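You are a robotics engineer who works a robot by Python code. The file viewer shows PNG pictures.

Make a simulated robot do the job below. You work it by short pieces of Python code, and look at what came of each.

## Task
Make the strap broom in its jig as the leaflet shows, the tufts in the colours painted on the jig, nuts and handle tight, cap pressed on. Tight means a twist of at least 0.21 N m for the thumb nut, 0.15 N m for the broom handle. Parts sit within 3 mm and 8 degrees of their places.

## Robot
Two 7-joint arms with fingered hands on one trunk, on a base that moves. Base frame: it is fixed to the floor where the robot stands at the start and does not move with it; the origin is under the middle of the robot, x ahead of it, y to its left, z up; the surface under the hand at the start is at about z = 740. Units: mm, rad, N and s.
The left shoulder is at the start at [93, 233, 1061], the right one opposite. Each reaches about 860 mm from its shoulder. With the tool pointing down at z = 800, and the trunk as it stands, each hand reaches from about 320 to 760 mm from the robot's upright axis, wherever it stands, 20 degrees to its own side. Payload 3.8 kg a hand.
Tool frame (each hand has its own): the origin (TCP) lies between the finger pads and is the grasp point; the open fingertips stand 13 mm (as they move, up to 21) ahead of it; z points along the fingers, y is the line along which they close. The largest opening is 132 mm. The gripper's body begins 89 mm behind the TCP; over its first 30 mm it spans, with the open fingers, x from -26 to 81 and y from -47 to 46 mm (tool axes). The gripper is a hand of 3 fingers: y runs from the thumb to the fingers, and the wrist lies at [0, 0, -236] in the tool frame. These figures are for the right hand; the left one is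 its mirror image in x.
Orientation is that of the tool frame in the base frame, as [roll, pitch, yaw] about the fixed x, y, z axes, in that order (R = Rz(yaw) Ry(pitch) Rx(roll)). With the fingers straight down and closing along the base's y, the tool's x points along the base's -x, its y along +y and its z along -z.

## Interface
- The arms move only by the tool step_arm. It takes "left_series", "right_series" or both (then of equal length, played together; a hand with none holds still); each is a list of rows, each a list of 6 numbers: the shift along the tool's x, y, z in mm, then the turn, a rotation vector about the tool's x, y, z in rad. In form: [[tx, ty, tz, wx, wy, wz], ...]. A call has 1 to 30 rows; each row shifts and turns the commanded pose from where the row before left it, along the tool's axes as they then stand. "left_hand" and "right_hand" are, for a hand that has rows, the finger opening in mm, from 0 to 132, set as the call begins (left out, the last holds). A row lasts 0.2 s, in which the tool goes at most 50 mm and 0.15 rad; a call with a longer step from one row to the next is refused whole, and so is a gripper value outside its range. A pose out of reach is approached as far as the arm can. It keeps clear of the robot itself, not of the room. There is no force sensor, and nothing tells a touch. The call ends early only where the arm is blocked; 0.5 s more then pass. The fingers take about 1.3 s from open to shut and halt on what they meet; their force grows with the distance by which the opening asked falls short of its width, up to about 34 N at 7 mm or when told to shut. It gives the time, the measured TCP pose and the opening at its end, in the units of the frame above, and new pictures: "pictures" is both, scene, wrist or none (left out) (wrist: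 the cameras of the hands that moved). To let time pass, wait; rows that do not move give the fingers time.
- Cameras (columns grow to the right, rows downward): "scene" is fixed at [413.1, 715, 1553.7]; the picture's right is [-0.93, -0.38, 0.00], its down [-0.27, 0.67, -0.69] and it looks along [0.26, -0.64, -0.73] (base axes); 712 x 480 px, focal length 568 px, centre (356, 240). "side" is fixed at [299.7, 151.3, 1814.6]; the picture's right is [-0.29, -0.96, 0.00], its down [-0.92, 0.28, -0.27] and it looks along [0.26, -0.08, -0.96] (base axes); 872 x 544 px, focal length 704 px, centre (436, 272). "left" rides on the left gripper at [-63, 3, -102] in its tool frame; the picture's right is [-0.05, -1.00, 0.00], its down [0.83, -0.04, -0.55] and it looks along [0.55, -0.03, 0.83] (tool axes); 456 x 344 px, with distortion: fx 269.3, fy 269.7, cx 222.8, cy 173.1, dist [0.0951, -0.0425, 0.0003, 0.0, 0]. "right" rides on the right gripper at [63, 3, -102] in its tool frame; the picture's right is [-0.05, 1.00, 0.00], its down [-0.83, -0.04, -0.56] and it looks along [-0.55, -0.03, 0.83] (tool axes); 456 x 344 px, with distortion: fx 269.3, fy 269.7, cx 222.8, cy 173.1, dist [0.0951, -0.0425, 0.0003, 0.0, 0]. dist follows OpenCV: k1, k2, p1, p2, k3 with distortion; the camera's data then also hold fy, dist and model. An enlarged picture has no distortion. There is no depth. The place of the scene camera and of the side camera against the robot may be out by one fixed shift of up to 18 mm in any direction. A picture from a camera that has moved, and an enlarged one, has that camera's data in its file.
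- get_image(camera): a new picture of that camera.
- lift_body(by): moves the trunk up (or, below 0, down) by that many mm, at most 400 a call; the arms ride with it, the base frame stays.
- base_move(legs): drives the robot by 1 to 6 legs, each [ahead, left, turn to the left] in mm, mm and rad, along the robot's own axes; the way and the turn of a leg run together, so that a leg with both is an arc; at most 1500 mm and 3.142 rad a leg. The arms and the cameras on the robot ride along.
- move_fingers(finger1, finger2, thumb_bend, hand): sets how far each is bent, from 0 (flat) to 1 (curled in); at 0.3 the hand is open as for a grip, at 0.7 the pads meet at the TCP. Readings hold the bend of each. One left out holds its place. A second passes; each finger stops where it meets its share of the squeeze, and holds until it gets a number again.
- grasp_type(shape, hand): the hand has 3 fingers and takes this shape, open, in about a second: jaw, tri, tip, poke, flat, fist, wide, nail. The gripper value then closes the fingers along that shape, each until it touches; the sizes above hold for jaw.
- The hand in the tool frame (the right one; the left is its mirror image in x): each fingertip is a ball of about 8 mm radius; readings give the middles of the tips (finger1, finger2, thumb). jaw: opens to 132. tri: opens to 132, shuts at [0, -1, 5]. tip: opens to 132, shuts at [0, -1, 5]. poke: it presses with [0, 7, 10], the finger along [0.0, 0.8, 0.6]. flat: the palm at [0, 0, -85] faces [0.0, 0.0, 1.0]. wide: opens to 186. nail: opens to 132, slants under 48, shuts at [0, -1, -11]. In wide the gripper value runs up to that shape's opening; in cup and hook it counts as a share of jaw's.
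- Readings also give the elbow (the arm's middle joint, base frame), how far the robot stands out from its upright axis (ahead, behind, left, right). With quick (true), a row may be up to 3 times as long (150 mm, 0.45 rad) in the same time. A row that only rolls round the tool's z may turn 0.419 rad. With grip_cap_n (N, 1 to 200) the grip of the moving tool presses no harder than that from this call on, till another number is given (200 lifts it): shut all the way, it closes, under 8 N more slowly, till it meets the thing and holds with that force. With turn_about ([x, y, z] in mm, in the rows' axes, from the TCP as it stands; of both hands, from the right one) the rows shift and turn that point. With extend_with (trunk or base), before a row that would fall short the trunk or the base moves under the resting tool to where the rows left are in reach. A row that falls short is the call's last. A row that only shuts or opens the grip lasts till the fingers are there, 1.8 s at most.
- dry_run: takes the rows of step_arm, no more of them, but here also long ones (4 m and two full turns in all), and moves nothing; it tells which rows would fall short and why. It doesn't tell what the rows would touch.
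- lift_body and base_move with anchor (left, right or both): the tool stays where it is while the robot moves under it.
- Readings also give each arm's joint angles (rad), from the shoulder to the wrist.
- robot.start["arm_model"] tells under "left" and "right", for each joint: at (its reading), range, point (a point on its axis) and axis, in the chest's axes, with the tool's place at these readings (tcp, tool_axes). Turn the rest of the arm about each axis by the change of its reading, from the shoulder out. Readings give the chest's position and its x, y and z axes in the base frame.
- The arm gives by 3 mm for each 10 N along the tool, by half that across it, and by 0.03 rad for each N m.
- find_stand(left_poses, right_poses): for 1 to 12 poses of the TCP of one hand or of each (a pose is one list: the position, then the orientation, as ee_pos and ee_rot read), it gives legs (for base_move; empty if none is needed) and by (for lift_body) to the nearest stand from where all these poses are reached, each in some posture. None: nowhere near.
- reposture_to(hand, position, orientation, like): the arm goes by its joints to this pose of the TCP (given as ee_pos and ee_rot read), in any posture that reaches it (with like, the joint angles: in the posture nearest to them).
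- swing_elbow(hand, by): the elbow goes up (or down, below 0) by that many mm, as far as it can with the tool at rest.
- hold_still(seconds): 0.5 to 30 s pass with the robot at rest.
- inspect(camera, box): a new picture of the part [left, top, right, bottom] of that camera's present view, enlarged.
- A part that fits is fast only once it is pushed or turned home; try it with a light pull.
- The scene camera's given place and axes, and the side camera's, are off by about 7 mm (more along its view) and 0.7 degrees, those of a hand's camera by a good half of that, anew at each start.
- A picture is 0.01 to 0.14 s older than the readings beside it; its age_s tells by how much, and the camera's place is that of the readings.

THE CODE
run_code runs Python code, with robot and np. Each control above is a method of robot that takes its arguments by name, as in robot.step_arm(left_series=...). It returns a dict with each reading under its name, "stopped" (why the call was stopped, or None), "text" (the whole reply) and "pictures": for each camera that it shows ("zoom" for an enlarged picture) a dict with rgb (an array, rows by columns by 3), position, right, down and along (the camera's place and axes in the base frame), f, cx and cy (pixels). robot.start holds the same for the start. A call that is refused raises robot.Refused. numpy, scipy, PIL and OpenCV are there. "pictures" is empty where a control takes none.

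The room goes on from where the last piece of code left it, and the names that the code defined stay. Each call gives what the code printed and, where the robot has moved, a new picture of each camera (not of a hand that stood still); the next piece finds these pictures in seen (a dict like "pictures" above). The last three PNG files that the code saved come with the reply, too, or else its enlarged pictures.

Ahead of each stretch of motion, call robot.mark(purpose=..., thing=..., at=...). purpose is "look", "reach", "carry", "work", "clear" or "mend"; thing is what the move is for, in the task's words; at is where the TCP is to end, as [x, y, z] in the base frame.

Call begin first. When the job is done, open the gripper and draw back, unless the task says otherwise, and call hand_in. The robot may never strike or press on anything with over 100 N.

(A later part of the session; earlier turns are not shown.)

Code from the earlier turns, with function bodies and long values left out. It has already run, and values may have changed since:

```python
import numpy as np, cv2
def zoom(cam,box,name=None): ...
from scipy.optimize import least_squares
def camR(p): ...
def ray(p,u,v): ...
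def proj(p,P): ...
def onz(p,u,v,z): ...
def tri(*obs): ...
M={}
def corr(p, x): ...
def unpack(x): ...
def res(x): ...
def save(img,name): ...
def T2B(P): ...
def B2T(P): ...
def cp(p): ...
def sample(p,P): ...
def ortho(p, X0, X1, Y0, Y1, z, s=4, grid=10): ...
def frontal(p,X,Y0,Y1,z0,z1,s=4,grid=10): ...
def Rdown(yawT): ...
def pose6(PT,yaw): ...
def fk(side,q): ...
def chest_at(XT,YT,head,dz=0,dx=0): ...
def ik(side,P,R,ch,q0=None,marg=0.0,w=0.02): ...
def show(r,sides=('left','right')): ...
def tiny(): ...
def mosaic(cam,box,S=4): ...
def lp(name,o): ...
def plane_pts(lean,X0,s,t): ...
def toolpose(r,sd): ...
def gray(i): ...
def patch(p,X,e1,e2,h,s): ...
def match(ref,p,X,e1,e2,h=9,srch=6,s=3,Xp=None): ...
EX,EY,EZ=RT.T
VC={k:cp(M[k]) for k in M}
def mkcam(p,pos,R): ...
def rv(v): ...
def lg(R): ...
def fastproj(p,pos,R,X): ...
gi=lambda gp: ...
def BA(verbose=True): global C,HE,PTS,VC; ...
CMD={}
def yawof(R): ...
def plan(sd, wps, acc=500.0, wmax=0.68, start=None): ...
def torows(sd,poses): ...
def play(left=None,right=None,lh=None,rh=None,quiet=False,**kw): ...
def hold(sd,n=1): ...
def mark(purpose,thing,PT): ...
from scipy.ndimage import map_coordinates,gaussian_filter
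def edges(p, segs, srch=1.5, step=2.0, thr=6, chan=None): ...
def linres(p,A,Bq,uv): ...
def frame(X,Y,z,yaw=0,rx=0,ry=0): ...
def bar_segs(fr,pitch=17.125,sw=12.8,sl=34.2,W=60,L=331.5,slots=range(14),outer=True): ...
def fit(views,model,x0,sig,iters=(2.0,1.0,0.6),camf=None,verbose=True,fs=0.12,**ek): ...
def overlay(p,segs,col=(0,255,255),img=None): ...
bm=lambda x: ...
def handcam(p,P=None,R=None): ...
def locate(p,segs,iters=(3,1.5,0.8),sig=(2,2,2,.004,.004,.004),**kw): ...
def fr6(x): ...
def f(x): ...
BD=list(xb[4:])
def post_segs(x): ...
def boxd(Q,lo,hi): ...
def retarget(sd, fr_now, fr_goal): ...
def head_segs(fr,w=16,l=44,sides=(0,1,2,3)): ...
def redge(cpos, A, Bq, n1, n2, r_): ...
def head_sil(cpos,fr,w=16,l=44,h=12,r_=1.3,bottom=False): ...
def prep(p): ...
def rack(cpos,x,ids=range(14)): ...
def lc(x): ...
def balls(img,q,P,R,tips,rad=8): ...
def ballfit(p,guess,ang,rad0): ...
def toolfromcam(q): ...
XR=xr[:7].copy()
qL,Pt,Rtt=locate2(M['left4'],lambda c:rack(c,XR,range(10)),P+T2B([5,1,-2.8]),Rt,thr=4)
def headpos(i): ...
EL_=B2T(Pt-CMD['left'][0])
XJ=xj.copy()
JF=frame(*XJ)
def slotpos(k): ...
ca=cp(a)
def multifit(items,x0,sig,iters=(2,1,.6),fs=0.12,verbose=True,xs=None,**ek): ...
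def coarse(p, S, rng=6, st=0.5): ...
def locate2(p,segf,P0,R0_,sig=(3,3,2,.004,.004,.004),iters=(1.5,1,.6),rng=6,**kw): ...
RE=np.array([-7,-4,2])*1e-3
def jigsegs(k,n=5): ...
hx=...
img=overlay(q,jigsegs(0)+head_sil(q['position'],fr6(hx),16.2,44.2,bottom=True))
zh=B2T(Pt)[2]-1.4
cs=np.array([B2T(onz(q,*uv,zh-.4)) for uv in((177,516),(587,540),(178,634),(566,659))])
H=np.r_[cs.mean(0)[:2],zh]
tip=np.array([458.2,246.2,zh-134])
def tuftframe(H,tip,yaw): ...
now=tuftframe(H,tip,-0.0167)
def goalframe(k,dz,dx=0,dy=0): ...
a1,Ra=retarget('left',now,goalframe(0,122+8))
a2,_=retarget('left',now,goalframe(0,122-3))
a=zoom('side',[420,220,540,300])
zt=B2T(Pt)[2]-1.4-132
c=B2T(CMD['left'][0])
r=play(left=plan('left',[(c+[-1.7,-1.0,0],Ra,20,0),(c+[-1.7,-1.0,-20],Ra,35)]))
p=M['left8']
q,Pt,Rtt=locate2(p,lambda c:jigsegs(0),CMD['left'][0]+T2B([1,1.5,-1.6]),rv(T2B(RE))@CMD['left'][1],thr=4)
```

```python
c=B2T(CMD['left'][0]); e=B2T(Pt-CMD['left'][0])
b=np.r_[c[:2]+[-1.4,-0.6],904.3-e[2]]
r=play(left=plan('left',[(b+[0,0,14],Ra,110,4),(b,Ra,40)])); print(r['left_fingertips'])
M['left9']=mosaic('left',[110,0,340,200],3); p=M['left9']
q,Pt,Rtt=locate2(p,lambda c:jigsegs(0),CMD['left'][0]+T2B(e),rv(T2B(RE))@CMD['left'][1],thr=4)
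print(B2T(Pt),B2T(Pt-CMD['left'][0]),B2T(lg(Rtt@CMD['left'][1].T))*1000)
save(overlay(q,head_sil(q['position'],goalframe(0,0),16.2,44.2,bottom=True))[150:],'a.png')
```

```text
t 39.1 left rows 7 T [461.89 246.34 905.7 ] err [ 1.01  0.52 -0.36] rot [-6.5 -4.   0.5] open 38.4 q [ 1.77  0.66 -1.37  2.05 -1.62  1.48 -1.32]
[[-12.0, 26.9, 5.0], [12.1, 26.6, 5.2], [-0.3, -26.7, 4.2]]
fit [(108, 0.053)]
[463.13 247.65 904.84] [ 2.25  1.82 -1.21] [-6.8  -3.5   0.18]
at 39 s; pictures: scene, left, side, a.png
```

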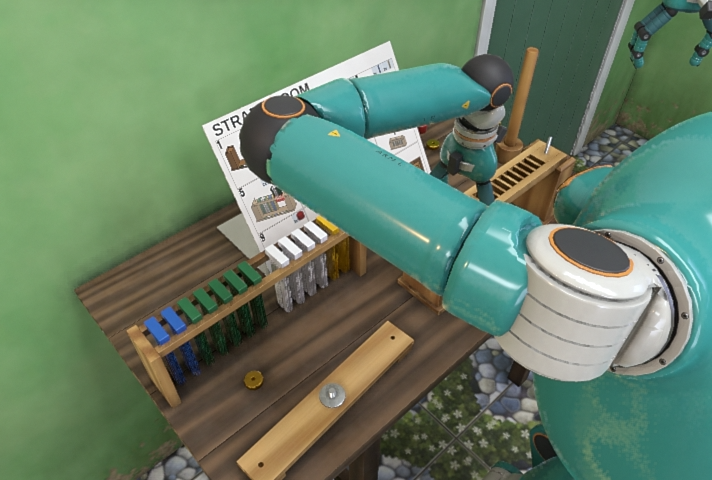

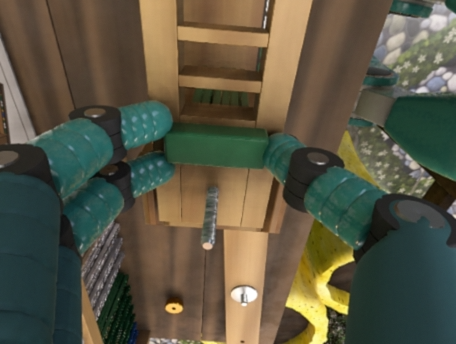

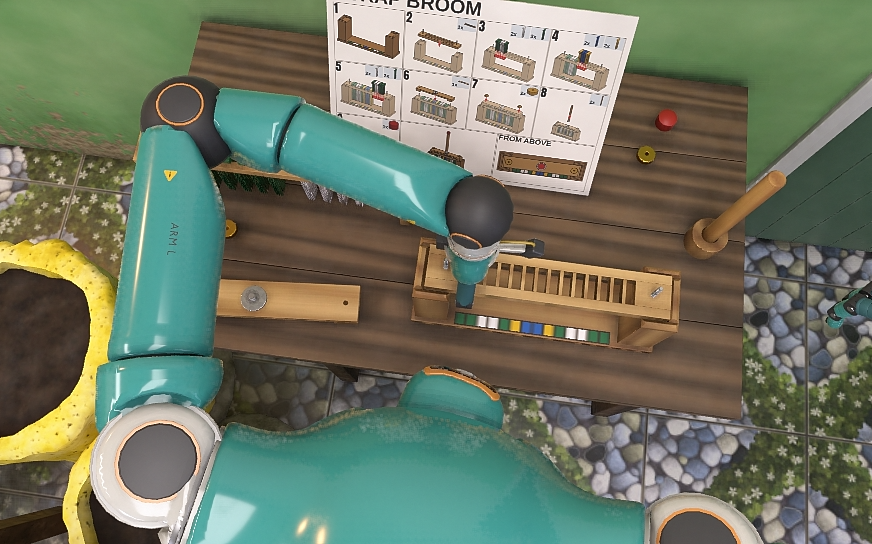

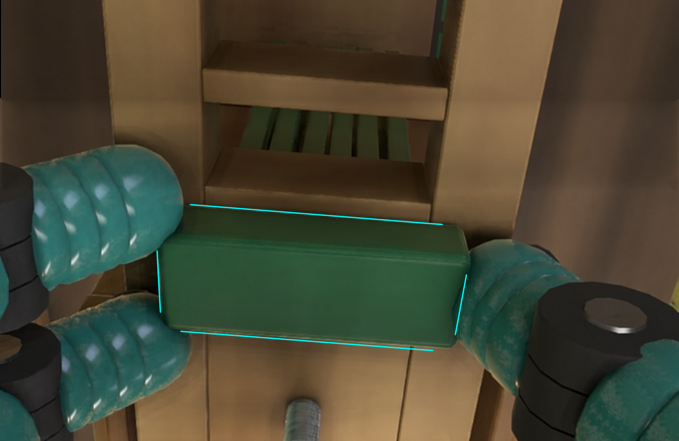

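```python
INRACK=set(range(14))-{7}; PLACED=[0]
ERK=np.array([5.1,1.8,-3.7]); EJG=np.array([0.5,1.2,-1.6]); STATE={}
NAME=['blue']*2+['green']*6+['white']*4+['yellow']*2
def lpic(box,S): return prep(mosaic('left',box,S))
def rack_locate(i,skip=()):
    p=lpic([130,10,330,330],3)
    ids=[j for j in INRACK if i-8<=j<=i+2 and j not in skip]
    def sg(c):
        S=rack(c,XR,ids)
        return S+railsegs(i)
    q,Pt,Rtt=locate2(p,sg,CMD['left'][0]+T2B(ERK),rv(T2B(RE))@CMD['left'][1],thr=4,rng=4)
    return q,Pt,Rtt
def railsegs(i): return []
def release_and_reach(i):
    global ERK
    if STATE.get('holding',True):
        mark('clear',STATE.get('name','green')+' tuft',B2T(CMD['left'][0])+[0,0,50])
        play(left=hold('left'),lh=58,quiet=True); STATE['holding']=False
    c=B2T(CMD['left'][0]); want=headpos(i)+[-1.3,0.2,1.5]; g=want-ERK
    mark('reach',NAME[i]+' tuft',want)
    r=play(left=plan('left',[([c[0],c[1],972],CMD['left'][1],170,30),([g[0],g[1],960],0,235,35),(g+[0,0,14],0,130,4),(g,0,60)]))
    q,Pt,Rtt=rack_locate(i); e=B2T(Pt)-want; print('at head',i,'off',e,'err',B2T(Pt-CMD['left'][0]),'rot',B2T(lg(Rtt@Rdown(0).T))*1000)
    ERK=B2T(Pt-CMD['left'][0]); STATE.update(i=i,name=NAME[i],off=e,q=q)
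    return e
def pinch():
    i=STATE['i']; r=play(left=hold('left'),lh=0,grip_cap_n=10,quiet=True); STATE['holding']=True
    INRACK.discard(i); STATE['dz']=STATE['off'][2]+1.5
    print('pinch',r['left_opening'],r['left_fingertips']); return 35<r['left_opening']<43
def carry(k):
    c=B2T(CMD['left'][0]); h=slotpos(k)+[-1.6,0.3,132+1.4+16]-EJG; Rj=rv(T2B(STATE.get('pre',np.array([6,-8,0])*1e-3)))@Rdown(0)
    mark('carry',STATE['name']+' tuft',slotpos(k)+[0,0,14])
    top=1078 if k<4 else 1068
    r=play(left=plan('left',[(c+[0,0,18],0,70),([c[0],c[1],top],0,200,45),([h[0],h[1],top+6],Rj,235,22),(h,Rj,110)]))
    print(r['left_opening'],r['left_fingertips']); STATE['k']=k
def chroma(im): im=im.astype(np.float32)+3; return im/im.sum(-1,keepdims=True)
def measure(k,p=None,e0=None):
    p=p or lpic([150,0,300,180],5)
    q,Pt,Rtt=locate2(p,lambda c:jigsegs(k),CMD['left'][0]+T2B(EJG if e0 is None else e0),rv(T2B(RE))@CMD['left'][1],thr=4,rng=4,verbose=False)
    H0=B2T(Pt+Rtt@[-0.4,1.6,STATE['dz']])
    def hs(x):
        o,R=fr6(x);ex,ey,ez=R.T;P=lambda a,b,z=0:o+a*ex+b*ey+z*ez;cp_=q['position']
        S=[redge(cp_,P(-16,8.1),P(14,8.1),ey,ez,1.3),redge(cp_,P(-18,-8.1,-12),P(15,-8.1,-12),-ey,-ez,1.3)]
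        S.append((P(21.75,-4,-1),P(21.75,3,-1),ex,0))
        S.append((P(-21.8,-7.6,-3),P(-21.8,-7.6,-10),-ex,0))
        return q,[s_ for s_ in S if s_ is not None]
    hx=multifit([hs],[*H0,0,0,0],[2,2,.3,.05,.005,.005],iters=(2.5,1.5,.8),thr=3,verbose=False,step=1.0)
    H=hx[:3];zt=H[2]-132
    # bristle mask on the plane of the tips
    s=8;xs_=H[0]+np.arange(-32,32,1/s);ys_=H[1]+np.arange(-16,22,1/s);XX,YY=np.meshgrid(xs_,ys_)
    im=sample(q,T2B(np.stack([XX,YY,0*XX+zt],-1)));ch=chroma(cv2.GaussianBlur(im,(0,0),1))
    cb=np.median(ch[-10*s:-2*s,22*s:42*s].reshape(-1,3),0);cw=np.median(ch[:3*s,10*s:54*s].reshape(-1,3),0)
    t=((ch-cw)@(cb-cw))/((cb-cw)@(cb-cw));m=cv2.morphologyEx((t>0.55).astype(np.uint8),cv2.MORPH_OPEN,np.ones((5,5),np.uint8))
    mc=cv2.morphologyEx(m,cv2.MORPH_CLOSE,np.ones((1,4*s),np.uint8))
    n,lab=cv2.connectedComponents(mc);mc=lab==lab[-6*s,32*s];m=m*mc
    first=np.where(m.any(0),m.argmax(0),10**6);cols=np.where(first<np.percentile(first[first<10**6],25)+2.5*s)[0]
    r0=np.percentile(first[cols],40);yn=ys_[0]+r0/s
    rows=np.arange(int(r0+2.5*s),int(r0+5.5*s));lo=np.array([np.where(mc[j])[0][[0,-1]] for j in rows])
    a0=np.polyval(np.polyfit(rows,lo[:,0],1),r0) if False else np.median(lo[:,0]);a1=np.median(lo[:,1])
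    # take the two sides back to the bristles' near face
    def back(cc):
        Xp=T2B([xs_[0]+cc/s,ys_[0]+rows.mean()/s,zt]);d=B2T(Xp-q['position']);o=B2T(q['position']);u=(yn-o[1])/d[1];return o+d*u
    A,Bq=back(a0),back(a1);mid=(A+Bq)/2
    tip=np.array([H[0]+(mid[0]-H[0])*132/(H[2]-mid[2]),yn+5.7,zt])
    now=tuftframe(H,tip,hx[3]);sp=slotpos(k)
    print(f"slot {k}: head {H-sp} tip {tip-sp} width {Bq[0]-A[0]:.1f} yaw {1000*(hx[3]-XJ[3]):.0f} | in hand head {Rtt.T@(T2B(H)-Pt)} tip {Rtt.T@(T2B(tip)-Pt)} | err {B2T(Pt-CMD['left'][0])}")
    img=overlay(q,jigsegs(k,3)+hs(hx)[1]);img=overlay(q,[(T2B([A[0],yn,zt]),T2B([Bq[0],yn,zt])),(T2B(A),T2B(A+[0,0,25])),(T2B(Bq),T2B(Bq+[0,0,25]))],(255,0,0),img)
    STATE.update(now=now,err=B2T(Pt-CMD['left'][0]),img=img,p=p,tipin=Rtt.T@(T2B(tip)-Pt),headin=Rtt.T@(T2B(H)-Pt))
    return img
# dry test of the measurement on the stored picture of the first tuft
_c=CMD['left'];STATE['dz']=1.4;CMD['left']=(T2B([460.52,246.69,1052.3]),Rdown(0));img=measure(0,prep(M['left6']),np.array([-.5,.9,-1.6]));CMD['left']=_c
save(img[150:700,150:650],'a.png')
e=release_and_reach(6)
save(overlay(STATE['q'],rack(STATE['q']['position'],XR,INRACK))[100:700],'b.png')
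```

```text
slot 0: head [ -3.44  -0.67 158.35] tip [-3.3  -1.47 26.35] width 27.2 yaw -17 | in hand head [-0.2  2.1  1.5] tip [ -0.12   1.74 133.51] | err [-0.75  0.84 -1.51]
t 43.6 left rows 14 T [600.47 561.68 885.5 ] err [ 0.42  1.18 -0.9 ] rot [-6.  -1.6  1.3] open 58.2 q [ 1.47  1.38 -1.3   1.79 -1.53  1.36 -2.35]
fit [(188, 0.021)]
at head 6 off [ 0.15  1.15 -0.71] err [ 5.25  2.95 -4.41] rot [-5.66 -5.3   0.52]
at 44 s; pictures: scene, left, side, a.png, b.png
```

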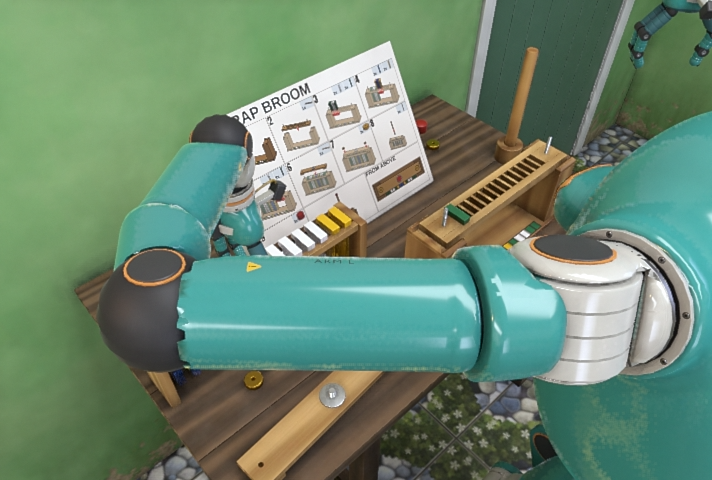

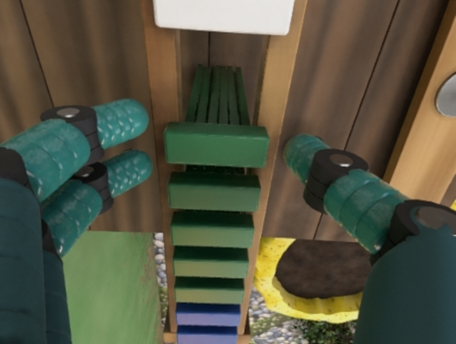

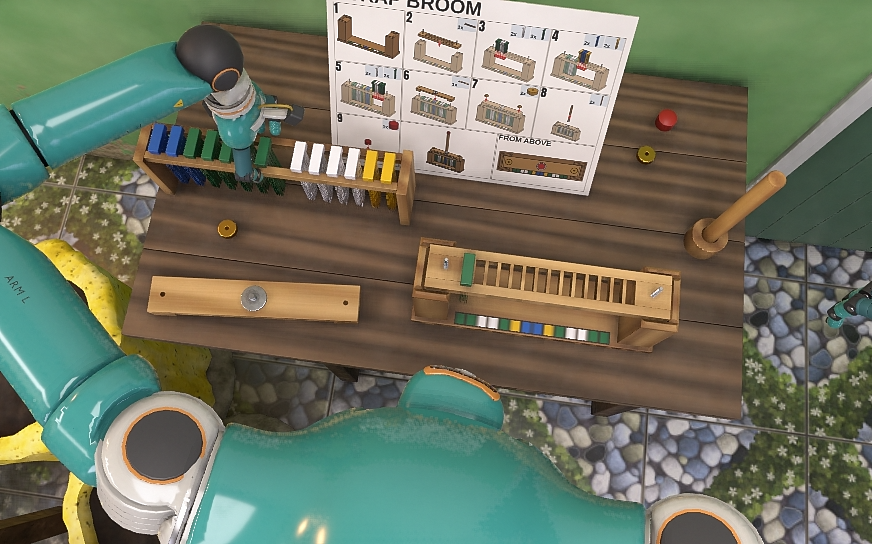

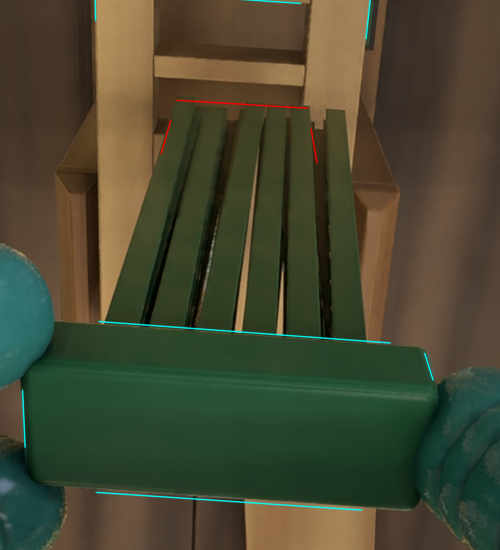

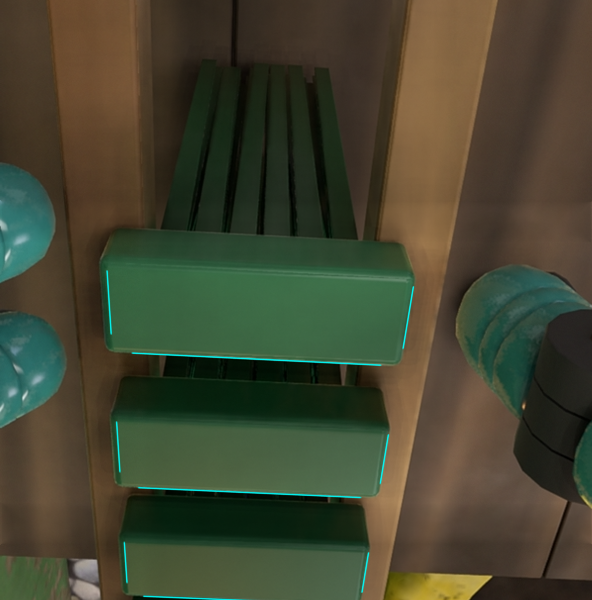

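```python
q=STATE['q'];hp=headpos(6)
for uv in((201,159),(216,159),(250,165),(303,166),(315,168),(330,168)): print(B2T(onz(q,*uv,hp[2]-132))-hp)
import inspect as _i
def tipmask(q,H,zt):
    s=8;xs_=H[0]+np.arange(-32,32,1/s);ys_=H[1]+np.arange(-16,22,1/s);XX,YY=np.meshgrid(xs_,ys_)
    im=sample(q,T2B(np.stack([XX,YY,0*XX+zt],-1)));ch=chroma(cv2.GaussianBlur(im,(0,0),1))
    cb=np.median(ch[-10*s:-2*s,22*s:42*s].reshape(-1,3),0);cw=np.median(ch[:3*s,10*s:54*s].reshape(-1,3),0)
    t=((ch-cw)@(cb-cw))/((cb-cw)@(cb-cw));m=cv2.morphologyEx((t>0.55).astype(np.uint8),cv2.MORPH_OPEN,np.ones((5,5),np.uint8))
    mc=cv2.morphologyEx(m,cv2.MORPH_CLOSE,np.ones((1,7*s),np.uint8))
    n,lab=cv2.connectedComponents(mc);mc=lab==lab[-6*s,32*s];m=m*mc
    first=np.where(m.any(0),m.argmax(0),10**6);cols=np.where(first<np.percentile(first[first<10**6],25)+2.5*s)[0]
    r0=np.percentile(first[cols],40);yn=ys_[0]+r0/s
    rows=np.arange(int(r0+1.2*s),int(r0+3.2*s));lo=np.array([np.where(mc[j])[0][[0,-1]] for j in rows])
    def back(cc):
        Xp=T2B([xs_[0]+cc/s,ys_[0]+rows.mean()/s,zt]);d=B2T(Xp-q['position']);o=B2T(q['position']);u=(yn-o[1])/d[1];return o+d*u
    return yn,back(np.median(lo[:,0])),back(np.median(lo[:,1]))
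yn,A,Bq=tipmask(q,hp,hp[2]-132);print('rack',yn-hp[1],A-hp,Bq-hp)
TIPY=hp[1]-yn;TIPX=(A[0]+Bq[0])/2-hp[0]
def measure(k,p=None,e0=None):
    p=p or lpic([150,0,300,180],5)
    q,Pt,Rtt=locate2(p,lambda c:jigsegs(k),CMD['left'][0]+T2B(EJG if e0 is None else e0),rv(T2B(RE))@CMD['left'][1],thr=4,rng=4,verbose=False)
    H0=B2T(Pt+Rtt@[-0.4,1.6,STATE['dz']])
    def hs(x):
        o,R=fr6(x);ex,ey,ez=R.T;P=lambda a,b,z=0:o+a*ex+b*ey+z*ez;cp_=q['position']
        S=[redge(cp_,P(-16,8.1),P(14,8.1),ey,ez,1.3),redge(cp_,P(-18,-8.1,-12),P(15,-8.1,-12),-ey,-ez,1.3)]
        S.append((P(21.75,-4,-1),P(21.75,3,-1),ex,0))
        S.append((P(-21.8,-7.6,-3),P(-21.8,-7.6,-10),-ex,0))
        return q,[s_ for s_ in S if s_ is not None]
    hx=multifit([hs],[*H0,0,0,0],[2,2,.3,.05,.005,.005],iters=(2.5,1.5,.8),thr=3,verbose=False,step=1.0)
    H=hx[:3];zt=H[2]-132
    yn,A,Bq=tipmask(q,H,zt);mid=(A+Bq)/2
    tip=np.array([H[0]+(mid[0]-TIPX-H[0])*132/(H[2]-mid[2]),yn+TIPY,zt])
    now=tuftframe(H,tip,hx[3]);sp=slotpos(k)
    print(f"slot {k}: head {H-sp} tip {tip-sp} width {Bq[0]-A[0]:.1f} yaw {1000*(hx[3]-XJ[3]):.0f} | in hand head {Rtt.T@(T2B(H)-Pt)} tip {Rtt.T@(T2B(tip)-Pt)} | err {B2T(Pt-CMD['left'][0])}")
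    img=overlay(q,jigsegs(k,3)+hs(hx)[1]);img=overlay(q,[(T2B([A[0],yn,zt]),T2B([Bq[0],yn,zt])),(T2B(A),T2B(A+[0,0,25])),(T2B(Bq),T2B(Bq+[0,0,25]))],(255,0,0),img)
    STATE.update(now=now,err=B2T(Pt-CMD['left'][0]),img=img,p=p,tipin=Rtt.T@(T2B(tip)-Pt),headin=Rtt.T@(T2B(H)-Pt),wid=Bq[0]-A[0])
    return img
def small(img): return cv2.resize(img[200:850],None,fx=.7,fy=.7,interpolation=cv2.INTER_AREA)
if pinch():
    carry(1); save(small(measure(1)),'a.png')
```

```text
[  18.93   -6.05 -132.  ]
[  14.83   -6.28 -132.  ]
[   5.47   -5.24 -132.  ]
[  -9.1    -5.79 -132.  ]
[ -12.44   -5.46 -132.  ]
[ -16.56   -5.69 -132.  ]
rack -4.875 [ -15.9    -4.88 -122.88] [  18.57   -4.88 -122.88]
pinch 40.1 [[-11.8, 29.8, 5.0], [11.9, 29.7, 4.6], [-0.2, -26.5, 4.1]]
t 48.8 left rows 16 T [ 463.04  231.42 1041.  ] err [-0.11  1.42 -0.94] rot [-3.  -0.6  2.3] open 39.2 q [ 2.02  0.69 -1.24  1.93 -1.28  1.59 -1.4 ]
39.2 [[-12.2, 28.7, 4.8], [11.9, 26.5, 5.4], [-0.2, -26.5, 4.1]]
slot 1: head [  0.83  -0.59 147.78] tip [-1.26 -4.34 15.78] width 32.0 yaw -16 | in hand head [-1.03  2.53  1.12] tip [ -4.7   -1.15 133.09] | err [ 0.38  1.34 -2.12]
at 49 s; pictures: scene, left, side, a.png
```

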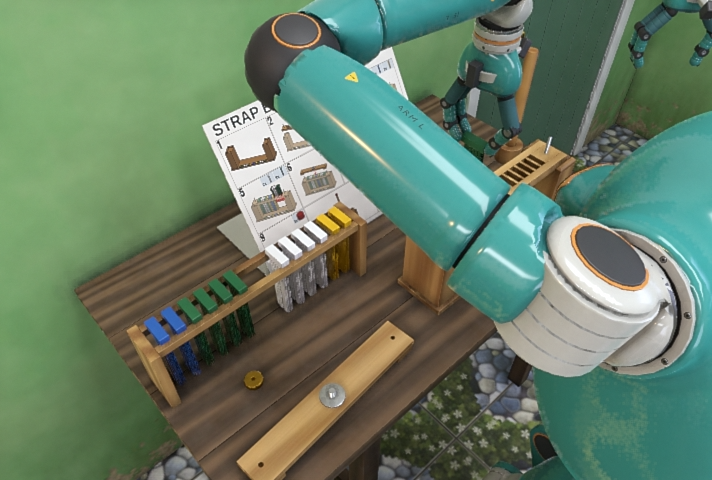

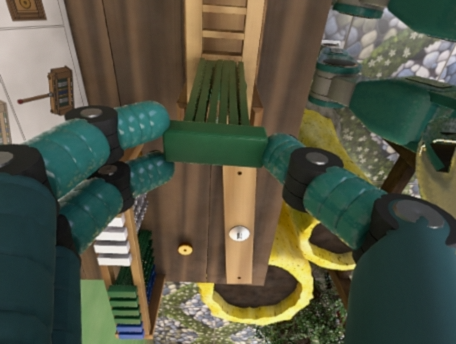

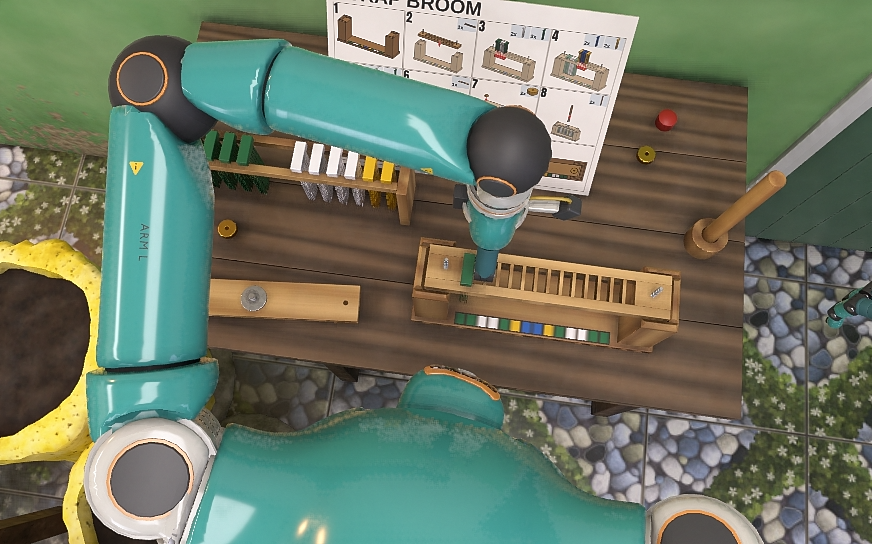

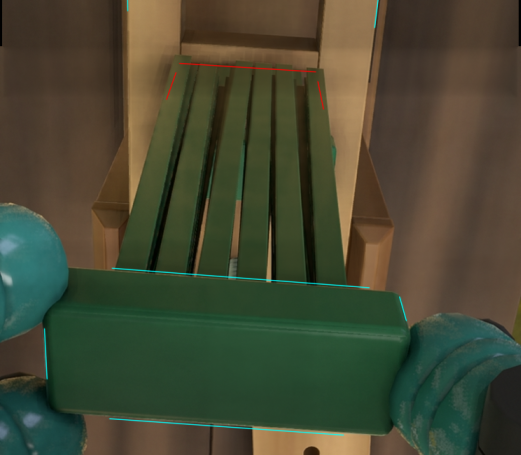

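```python
def tchan(q,H,zt):
    Pw=lambda x,y:T2B([H[0]+x,H[1]+y,zt])
    ch=chroma(cv2.GaussianBlur(q['rgb'],(0,0),1.0))
    def med(xr,yr):
        uv=proj(q,np.array([Pw(x,y) for x in np.linspace(*xr,20) for y in np.linspace(*yr,8)])).astype(int); return np.median(ch[uv[:,1],uv[:,0]],0)
    cb=med((-10,10),(4,16));cw=med((-24,24),(-20,-14))
    return (100*np.clip(((ch-cw)@(cb-cw))/((cb-cw)@(cb-cw)),-.1,1.1)).astype(np.float32)
TS=[[(18.2,-6.1,-132),(15.4,-6.2,-132),(0,1,0)],[(4.8,-5.4,-132),(-8.5,-5.7,-132),(0,1,0)],[(-13,-5.5,-132),(-16,-5.6,-132),(0,1,0)],
    [(18.85,-6,-128),(18.2,-5.8,-100),(-1,0,0)],[(-16.55,-5.6,-128),(-16.3,-5.6,-100),(1,0,0)]]
TS=[[np.array(v,float) for v in s_] for s_ in TS]
def tipsegs(fr): o,R=fr; return [(o+R@a,o+R@b,R@n,1) for a,b,n in TS]
q=STATE['q'];fr=frame(*hp,XR[6]);tc=tchan(q,hp,hp[2]-132)
E=edges(q,tipsegs(fr),srch=1.5,step=1.0,thr=8,chan=tc)
for si in range(5):
    ee=np.array([(e[1],e[3]) for e in E if e[0]==si]);k_=np.polyfit(ee[:,0],ee[:,1],1) if si>2 else [0,np.median(ee[:,1])]
    print(si,len(ee),k_,ee[:,1].std().round(2)); TS[si][0]+=TS[si][2]*k_[1];TS[si][1]+=TS[si][2]*(k_[0]+k_[1])
def measure(k,p=None,e0=None):
    p=p or lpic([150,0,300,180],5)
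    q,Pt,Rtt=locate2(p,lambda c:jigsegs(k),CMD['left'][0]+T2B(EJG if e0 is None else e0),rv(T2B(RE))@CMD['left'][1],thr=4,rng=4,verbose=False)
    H0=B2T(Pt+Rtt@[-0.4,1.6,STATE['dz']])
    def hs(x):
        o,R=fr6(x);ex,ey,ez=R.T;P=lambda a,b,z=0:o+a*ex+b*ey+z*ez;cp_=q['position']
        S=[redge(cp_,P(-16,8.1),P(14,8.1),ey,ez,1.3),redge(cp_,P(-18,-8.1,-12),P(15,-8.1,-12),-ey,-ez,1.3)]
        S.append((P(21.75,-4,-1),P(21.75,3,-1),ex,0))
        S.append((P(-21.8,-7.6,-3),P(-21.8,-7.6,-10),-ex,0))
        return q,[s_ for s_ in S if s_ is not None]
    hx=multifit([hs],[*H0,0,0,0],[2,2,.3,.05,.005,.005],iters=(2.5,1.5,.8),thr=3,verbose=False,step=1.0)
    H=hx[:3];zt=H[2]-132
    tc=tchan(q,H,zt);qc=dict(q);qc['_g']=tc
    fr=lambda x:tuftframe(H,np.array([x[0],x[1],zt]),hx[3])
    d=coarse(qc,tipsegs(fr(H[:2])),7,0.5)
    tx=multifit([lambda x:(qc,tipsegs(fr(x)))],H[:2]+d[:2],[3,3],iters=(1.5,1.0),thr=8,step=1.0)
    tip=np.r_[tx,zt];now=fr(tx);sp=slotpos(k)
    print(f"slot {k}: head {H-sp} tip {tip-sp} yaw {1000*(hx[3]-XJ[3]):.0f} | in hand head {Rtt.T@(T2B(H)-Pt)} tip {Rtt.T@(T2B(tip)-Pt)} | err {B2T(Pt-CMD['left'][0])}")
    img=overlay(q,jigsegs(k,3)+hs(hx)[1]);img=overlay(q,tipsegs(now),(255,0,0),img)
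    STATE.update(now=now,err=B2T(Pt-CMD['left'][0]),img=img,p=p,tipin=Rtt.T@(T2B(tip)-Pt),headin=Rtt.T@(T2B(H)-Pt),tipoff=tip-sp)
    return img
img=measure(1,STATE['p'])
_c=CMD['left'],dict(STATE);STATE['dz']=1.4;CMD['left']=(T2B([463.98,247.43,1024.9]),Ra);im2=measure(0,prep(M['left7']),np.array([1.7,1.9,-1.7]));CMD['left']=_c[0];STATE.update(_c[1])
save(np.hstack([img[200:500,200:550],im2[230:530,200:550]]),'a.png')
```

```text
0 2 [0, np.float64(0.24743332516725552)] 0.02
1 13 [0, np.float64(-0.16650080580934756)] 0.1
2 3 [0, np.float64(0.12256232934832939)] 0.05
3 28 [-0.19  0.45] 0.07
4 28 [0.03 0.48] 0.04
fit [(74, 0.058)]
slot 1: head [  0.83  -0.59 147.78] tip [-1.28 -4.82 15.78] yaw -16 | in hand head [-1.03  2.53  1.12] tip [ -5.19  -1.18 133.09] | err [ 0.38  1.34 -2.12]
fit [(74, 0.197)]
slot 0: head [  2.67   1.28 130.61] tip [ 0.03  1.25 -1.39] yaw 5 | in hand head [-0.13  2.19  1.62] tip [ -0.23  -4.48 133.48] | err [ 1.76  1.94 -1.79]
at 49 s; pictures: a.png
```

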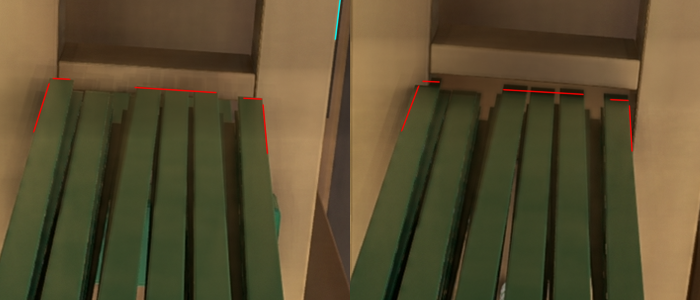

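```python
def align(k,above=4):
    a,Ra=retarget('left',STATE['now'],goalframe(k,120+above,0,-0.1)); c=B2T(CMD['left'][0]); STATE['Ra']=Ra
    mid=np.r_[a[:2],a[2]+0.55*(c[2]-a[2])]
    play(left=plan('left',[(mid,Ra,45,3),(a,Ra,30)]),quiet=True)
    return measure(k,e0=STATE['err'])
img=align(1); save(img[150:520,150:600],'a.png')
```

```text
fit [(73, 0.118)]
slot 1: head [  1.48   0.37 135.93] tip [ 1.15 -1.13  3.93] yaw 4 | in hand head [-0.79  2.62  1.11] tip [ -6.37  -1.42 132.94] | err [ 1.79  1.65 -2.17]
at 50 s; pictures: scene, left, side, a.png
```

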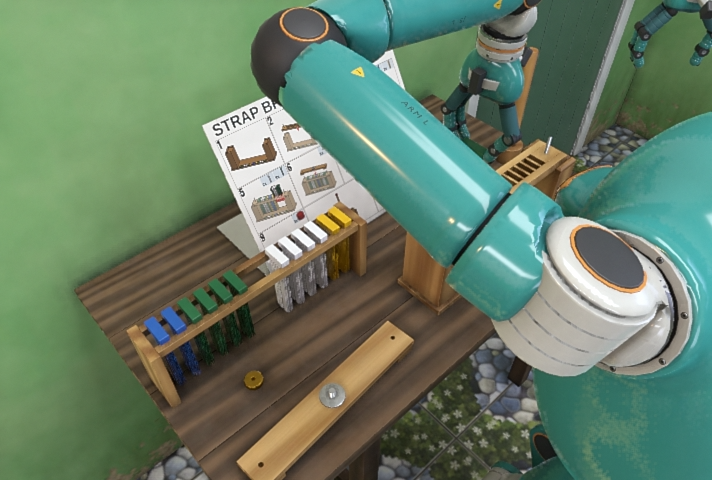

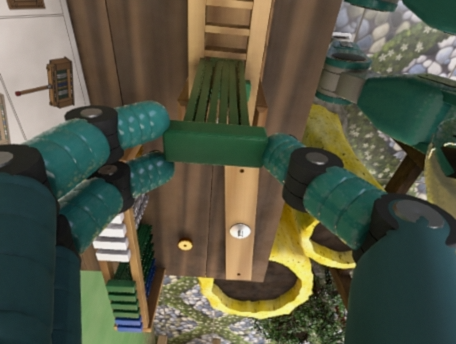

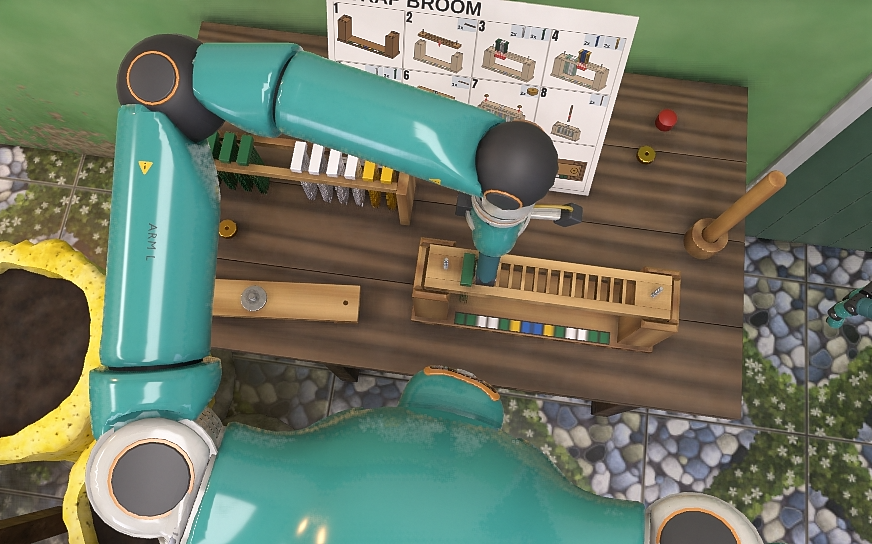

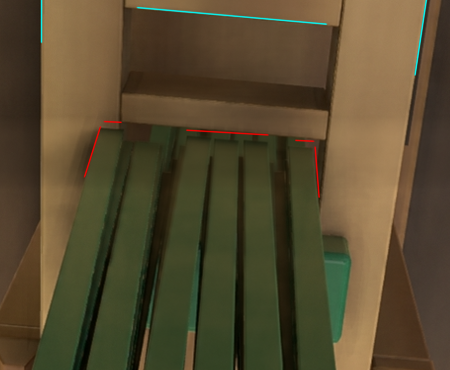

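```python
STATE['tipin']=np.array([-5.19,-1.18,133.09]);STATE['ref']=STATE['p']
def where(k):
    p=lpic([150,0,300,180],3)
    q,Pt,Rtt=locate2(p,lambda c:jigsegs(k),CMD['left'][0]+T2B(STATE['err']),rv(T2B(RE))@CMD['left'][1],thr=4,rng=2.5,verbose=False)
    sp=slotpos(k);tip=B2T(Pt+Rtt@STATE['tipin'])-sp;H=B2T(Pt+Rtt@STATE['headin'])-sp
    # has the tuft shifted in the fingers? compare with the reference picture in camera axes
    sh=[]
    for u,v in((0.0,0.0),):
        pass
    def cpatch(pp,x0,x1,y0,y1):
        xx,yy=np.meshgrid(np.arange(x0,x1,1/800),np.arange(y0,y1,1/800))
        return gray(cv2.remap(pp['rgb'],(xx*pp['f']+pp['cx']-.5).astype(np.float32),(yy*pp['f']+pp['cy']-.5).astype(np.float32),cv2.INTER_LINEAR))
    for (x0,x1,y0,y1) in((-.10,.08,-.215,-.10),(-.21,-.15,-.2,-.06)):
        t=cpatch(STATE['ref'],x0,x1,y0,y1);im=cpatch(p,x0-.02,x1+.02,y0-.02,y1+.02)
        c=cv2.matchTemplate(im,t,cv2.TM_CCOEFF_NORMED);_,m,_,(i,j)=cv2.minMaxLoc(c);sh.append((round((i-16)*.15,2),round((j-16)*.15,2),round(m,2)))
    STATE.update(err=B2T(Pt-CMD['left'][0]),tipoff=tip,headoff=H,q=q,shift=max(abs(s_[0])+abs(s_[1]) for s_ in sh))
    print(f'  slot {k}: tip {tip} head {H} err {STATE["err"]} shift {sh}')
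    return q
def enter(k,depth=12):
    c=B2T(CMD['left'][0]);t=STATE['tipoff'];d=np.array([-0.2-t[0],0.1-t[1],0]);Ra=STATE['Ra']
    play(left=plan('left',[(c+d+[0,0,-1],Ra,25,1),(c+d+[0,0,-t[2]-depth],Ra,40)]),quiet=True); return where(k)
def seat(k,gap):
    c=B2T(CMD['left'][0]);H=STATE['headoff'];Ra=STATE['Ra']
    b=c+[-H[0]*.7,(-0.2-H[1])*.7,12+gap-H[2]]
    play(left=plan('left',[(b+[0,0,12],Ra,120,4),(b,Ra,45)]),quiet=True); return where(k)
where(1); q=enter(1)
if STATE['shift']<0.5:
    q=seat(1,10)
save(q['rgb'][100:],'a.png')
```

```text
slot 1: tip [1.39 0.   3.85] head [  1.55   0.34 135.95] err [ 1.85  1.62 -2.14] shift [(0.0, 0.0, 0.94), (0.0, 0.0, 0.97)]
  slot 1: tip [ -0.12   0.18 -11.81] head [  0.02   0.53 120.3 ] err [ 1.92  1.7  -1.95] shift [(0.0, 0.0, 0.93), (0.0, 0.0, 0.94)]
  slot 1: tip [   0.17    0.32 -109.74] head [ 0.27  0.51 22.37] err [ 2.18  2.19 -1.58] shift [(0.3, 0.9, 0.41), (-0.45, 0.45, 0.67)]
at 52 s; pictures: scene, left, side, a.png
```

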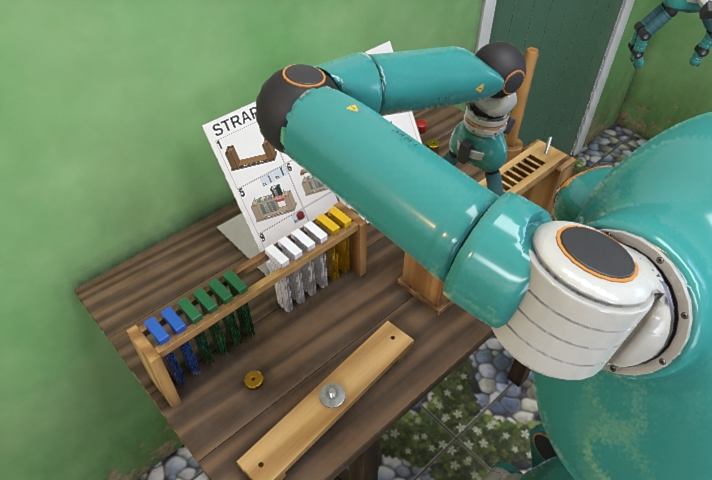

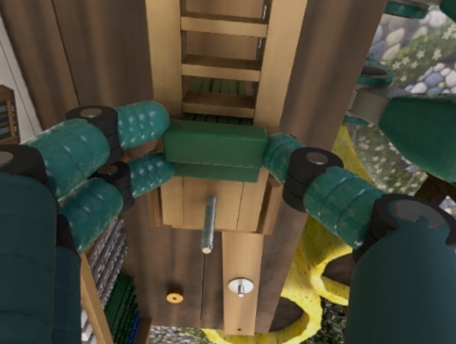

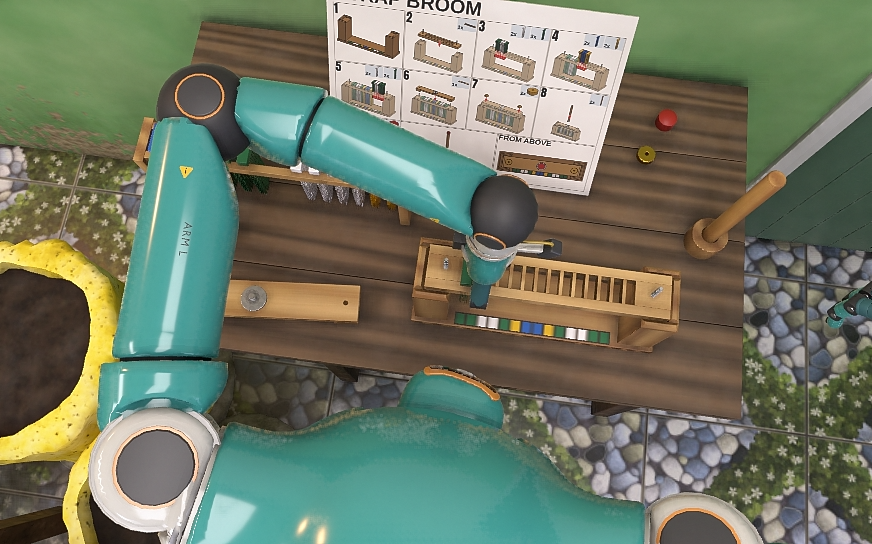

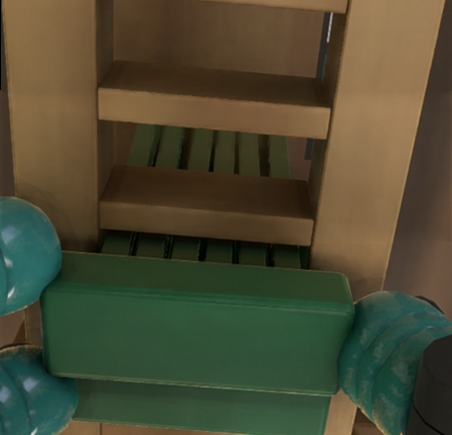

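```python
def rails(x,y0=365,y1=730):
    a,b,c,d,z=x;S=[];yw=XR[6]
    P=lambda X,Y:T2B([X-yw*(Y-XR[1]),Y,z])
    S+=[(P(a,y0),P(a,y1),EX,1),(P(d,y0),P(d,y1),EX,-1)]
    return S
qq=[prep(qL),VC['side0'],VC['scene0']]
def ritem(p,ids): return lambda x:(p,[rails(x,*((500,730) if p is qL else (480,730)))[j] for j in ids])
XRL=multifit([ritem(qq[0],[0,1]),ritem(qq[1],[0,1]),ritem(qq[2],[1])],[577.5,588,623,635,869.3],[2,1,1,2,1],iters=(2,1,.6),thr=4);print(XRL)
def railsegs(i): return rails(XRL,headpos(i)[1]-50,min(730,headpos(i)[1]+130))
def release(k):
    mark('clear',STATE['name']+' tuft',B2T(CMD['left'][0])+[0,0,50])
    play(left=hold('left'),lh=58,quiet=True); STATE['holding']=False
    p=lpic([150,0,300,230],3)
    q,Pt,Rtt=locate2(p,lambda c:jigsegs(k),CMD['left'][0]+T2B(STATE['err']),rv(T2B(RE))@CMD['left'][1],thr=4,rng=2.5,verbose=False)
    PLACED.append(k)
    return overlay(q,head_sil(q['position'],goalframe(k,0),16.2,44.2,bottom=True))
img=release(1); save(img[150:],'a.png')
def check_placed(ks):
    a=prep(cp(mosaic('side',[440,235,670,320],5)));out=[]
    for k in ks:
        def sg(x):
            o,R=frame(*x[:4]);ex,ey,ez=R.T;P=lambda u,v,z=0:o+u*ex+v*ey+z*ez
            return a,[s_ for s_ in[redge(a['position'],P(22,-5),P(22,5),ex,ez,1.3),redge(a['position'],P(-22,-5,-12),P(-22,5,-12),-ex,-ez,1.3)] if s_ is not None]
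        x=multifit([sg],[*(slotpos(k)+[0,0,12]),XJ[3]],[3,.01,.01,.001],iters=(3,1.5,.8),thr=4,verbose=False,step=1);out.append(round(x[0]-slotpos(k)[0],1))
    print('placed dX',out); return np.vstack([ortho(a,430,500,10,270,903,4)])
```

```text
fit [(208, 0.084), (226, 0.089), (8, 0.47)]
[577.36 588.   623.   635.87 866.31]
at 54 s; pictures: scene, left, side, a.png
```

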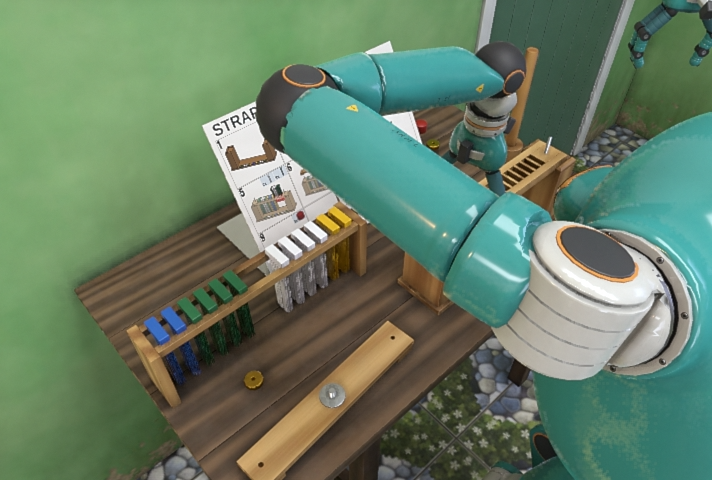

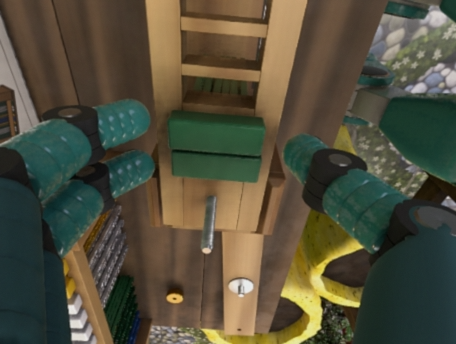

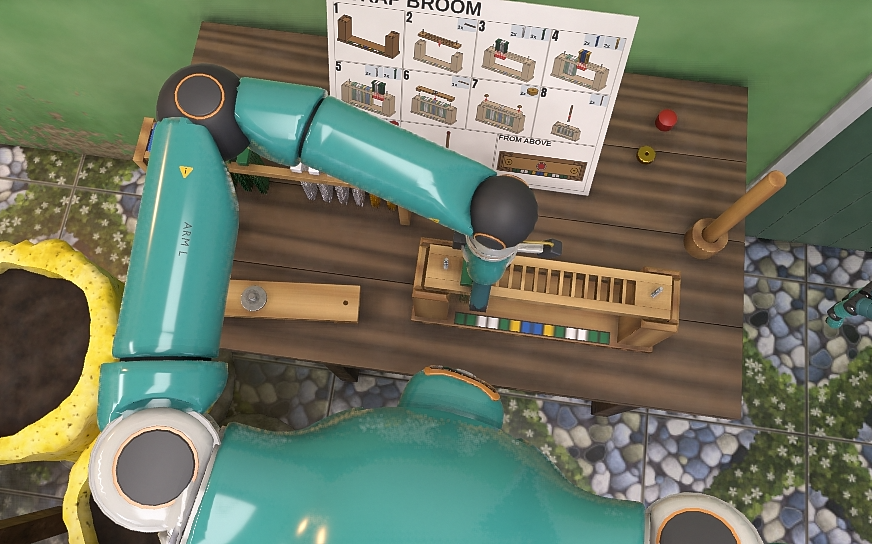

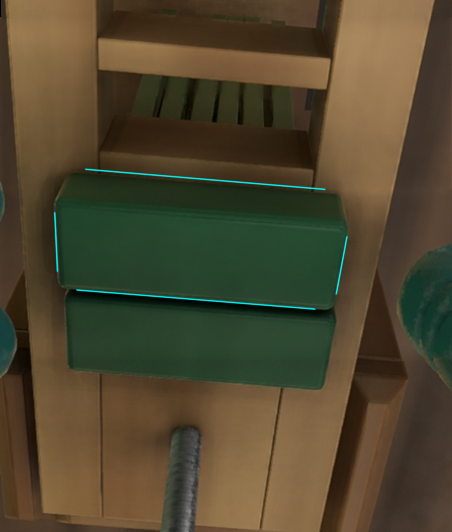

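```python
def railsegs(i): return []
def fetch(i,k):
    e=release_and_reach(i)
    if abs(e[1])>0.8 or abs(e[0])>2 or abs(e[2])>1.0:
        c=B2T(CMD['left'][0]); play(left=plan('left',[(c-e,0,20)]),quiet=True)
        q,Pt,Rtt=rack_locate(i); e=B2T(Pt)-(headpos(i)+[-1.3,0.2,1.5]); STATE.update(off=e,q=q); print('  corrected, off',e)
    STATE['qr']=STATE['q']
    if np.abs(e).max()<2 and pinch():
        carry(k); img=measure(k); STATE['ref']=STATE['p']; return img
    return STATE['q']['rgb']
EJG=np.array([0.6,1.4,-2.0]);STATE['pre']=np.array([8,-22,12])*1e-3
img=fetch(11,2); save(small(img),'a.png')
qr=STATE['qr'];XRL=multifit([lambda x:(qr,rails([x[0],0,0,x[1],869.3],400,560))],[577.5,635],[2,2],iters=(2,1,.6),thr=4);print(XRL);XRL=[XRL[0],0,0,XRL[1],869.3]
```

```text
t 56.2 left rows 11 T [599.49 428.75 886.5 ] err [-0.18  0.25 -0.6 ] rot [ 1.  -0.6  2.3] open 57.5 q [ 1.64  1.1  -1.42  1.8  -1.55  1.37 -2.04]
fit [(135, 0.019)]
at head 11 off [-1.35 -0.79  0.53] err [ 3.89  2.17 -3.88] rot [-1.89 -3.87 -1.35]
pinch 39.2 [[-12.0, 25.7, 4.9], [12.8, 28.9, 5.2], [-0.2, -27.2, 4.0]]
t 61.1 left rows 14 T [ 464.71  213.75 1042.7 ] err [1.71 1.04 0.36] rot [ 2.2 -1.5  6.2] open 38.8 q [ 2.09  0.65 -1.31  1.88 -1.26  1.54 -1.4 ]
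38.8 [[-12.0, 25.7, 4.9], [12.8, 28.9, 5.2], [-0.2, -27.2, 4.0]]
fit [(74, 0.064)]
slot 2: head [  1.85   2.91 147.59] tip [ 2.23  3.32 15.59] yaw 34 | in hand head [1.35 2.54 2.37] tip [  1.58  -0.54 134.34] | err [ 1.47  2.63 -1.5 ]
fit [(143, 0.032)]
[578.11 635.32]
at 61 s; pictures: scene, left, side, a.png
```

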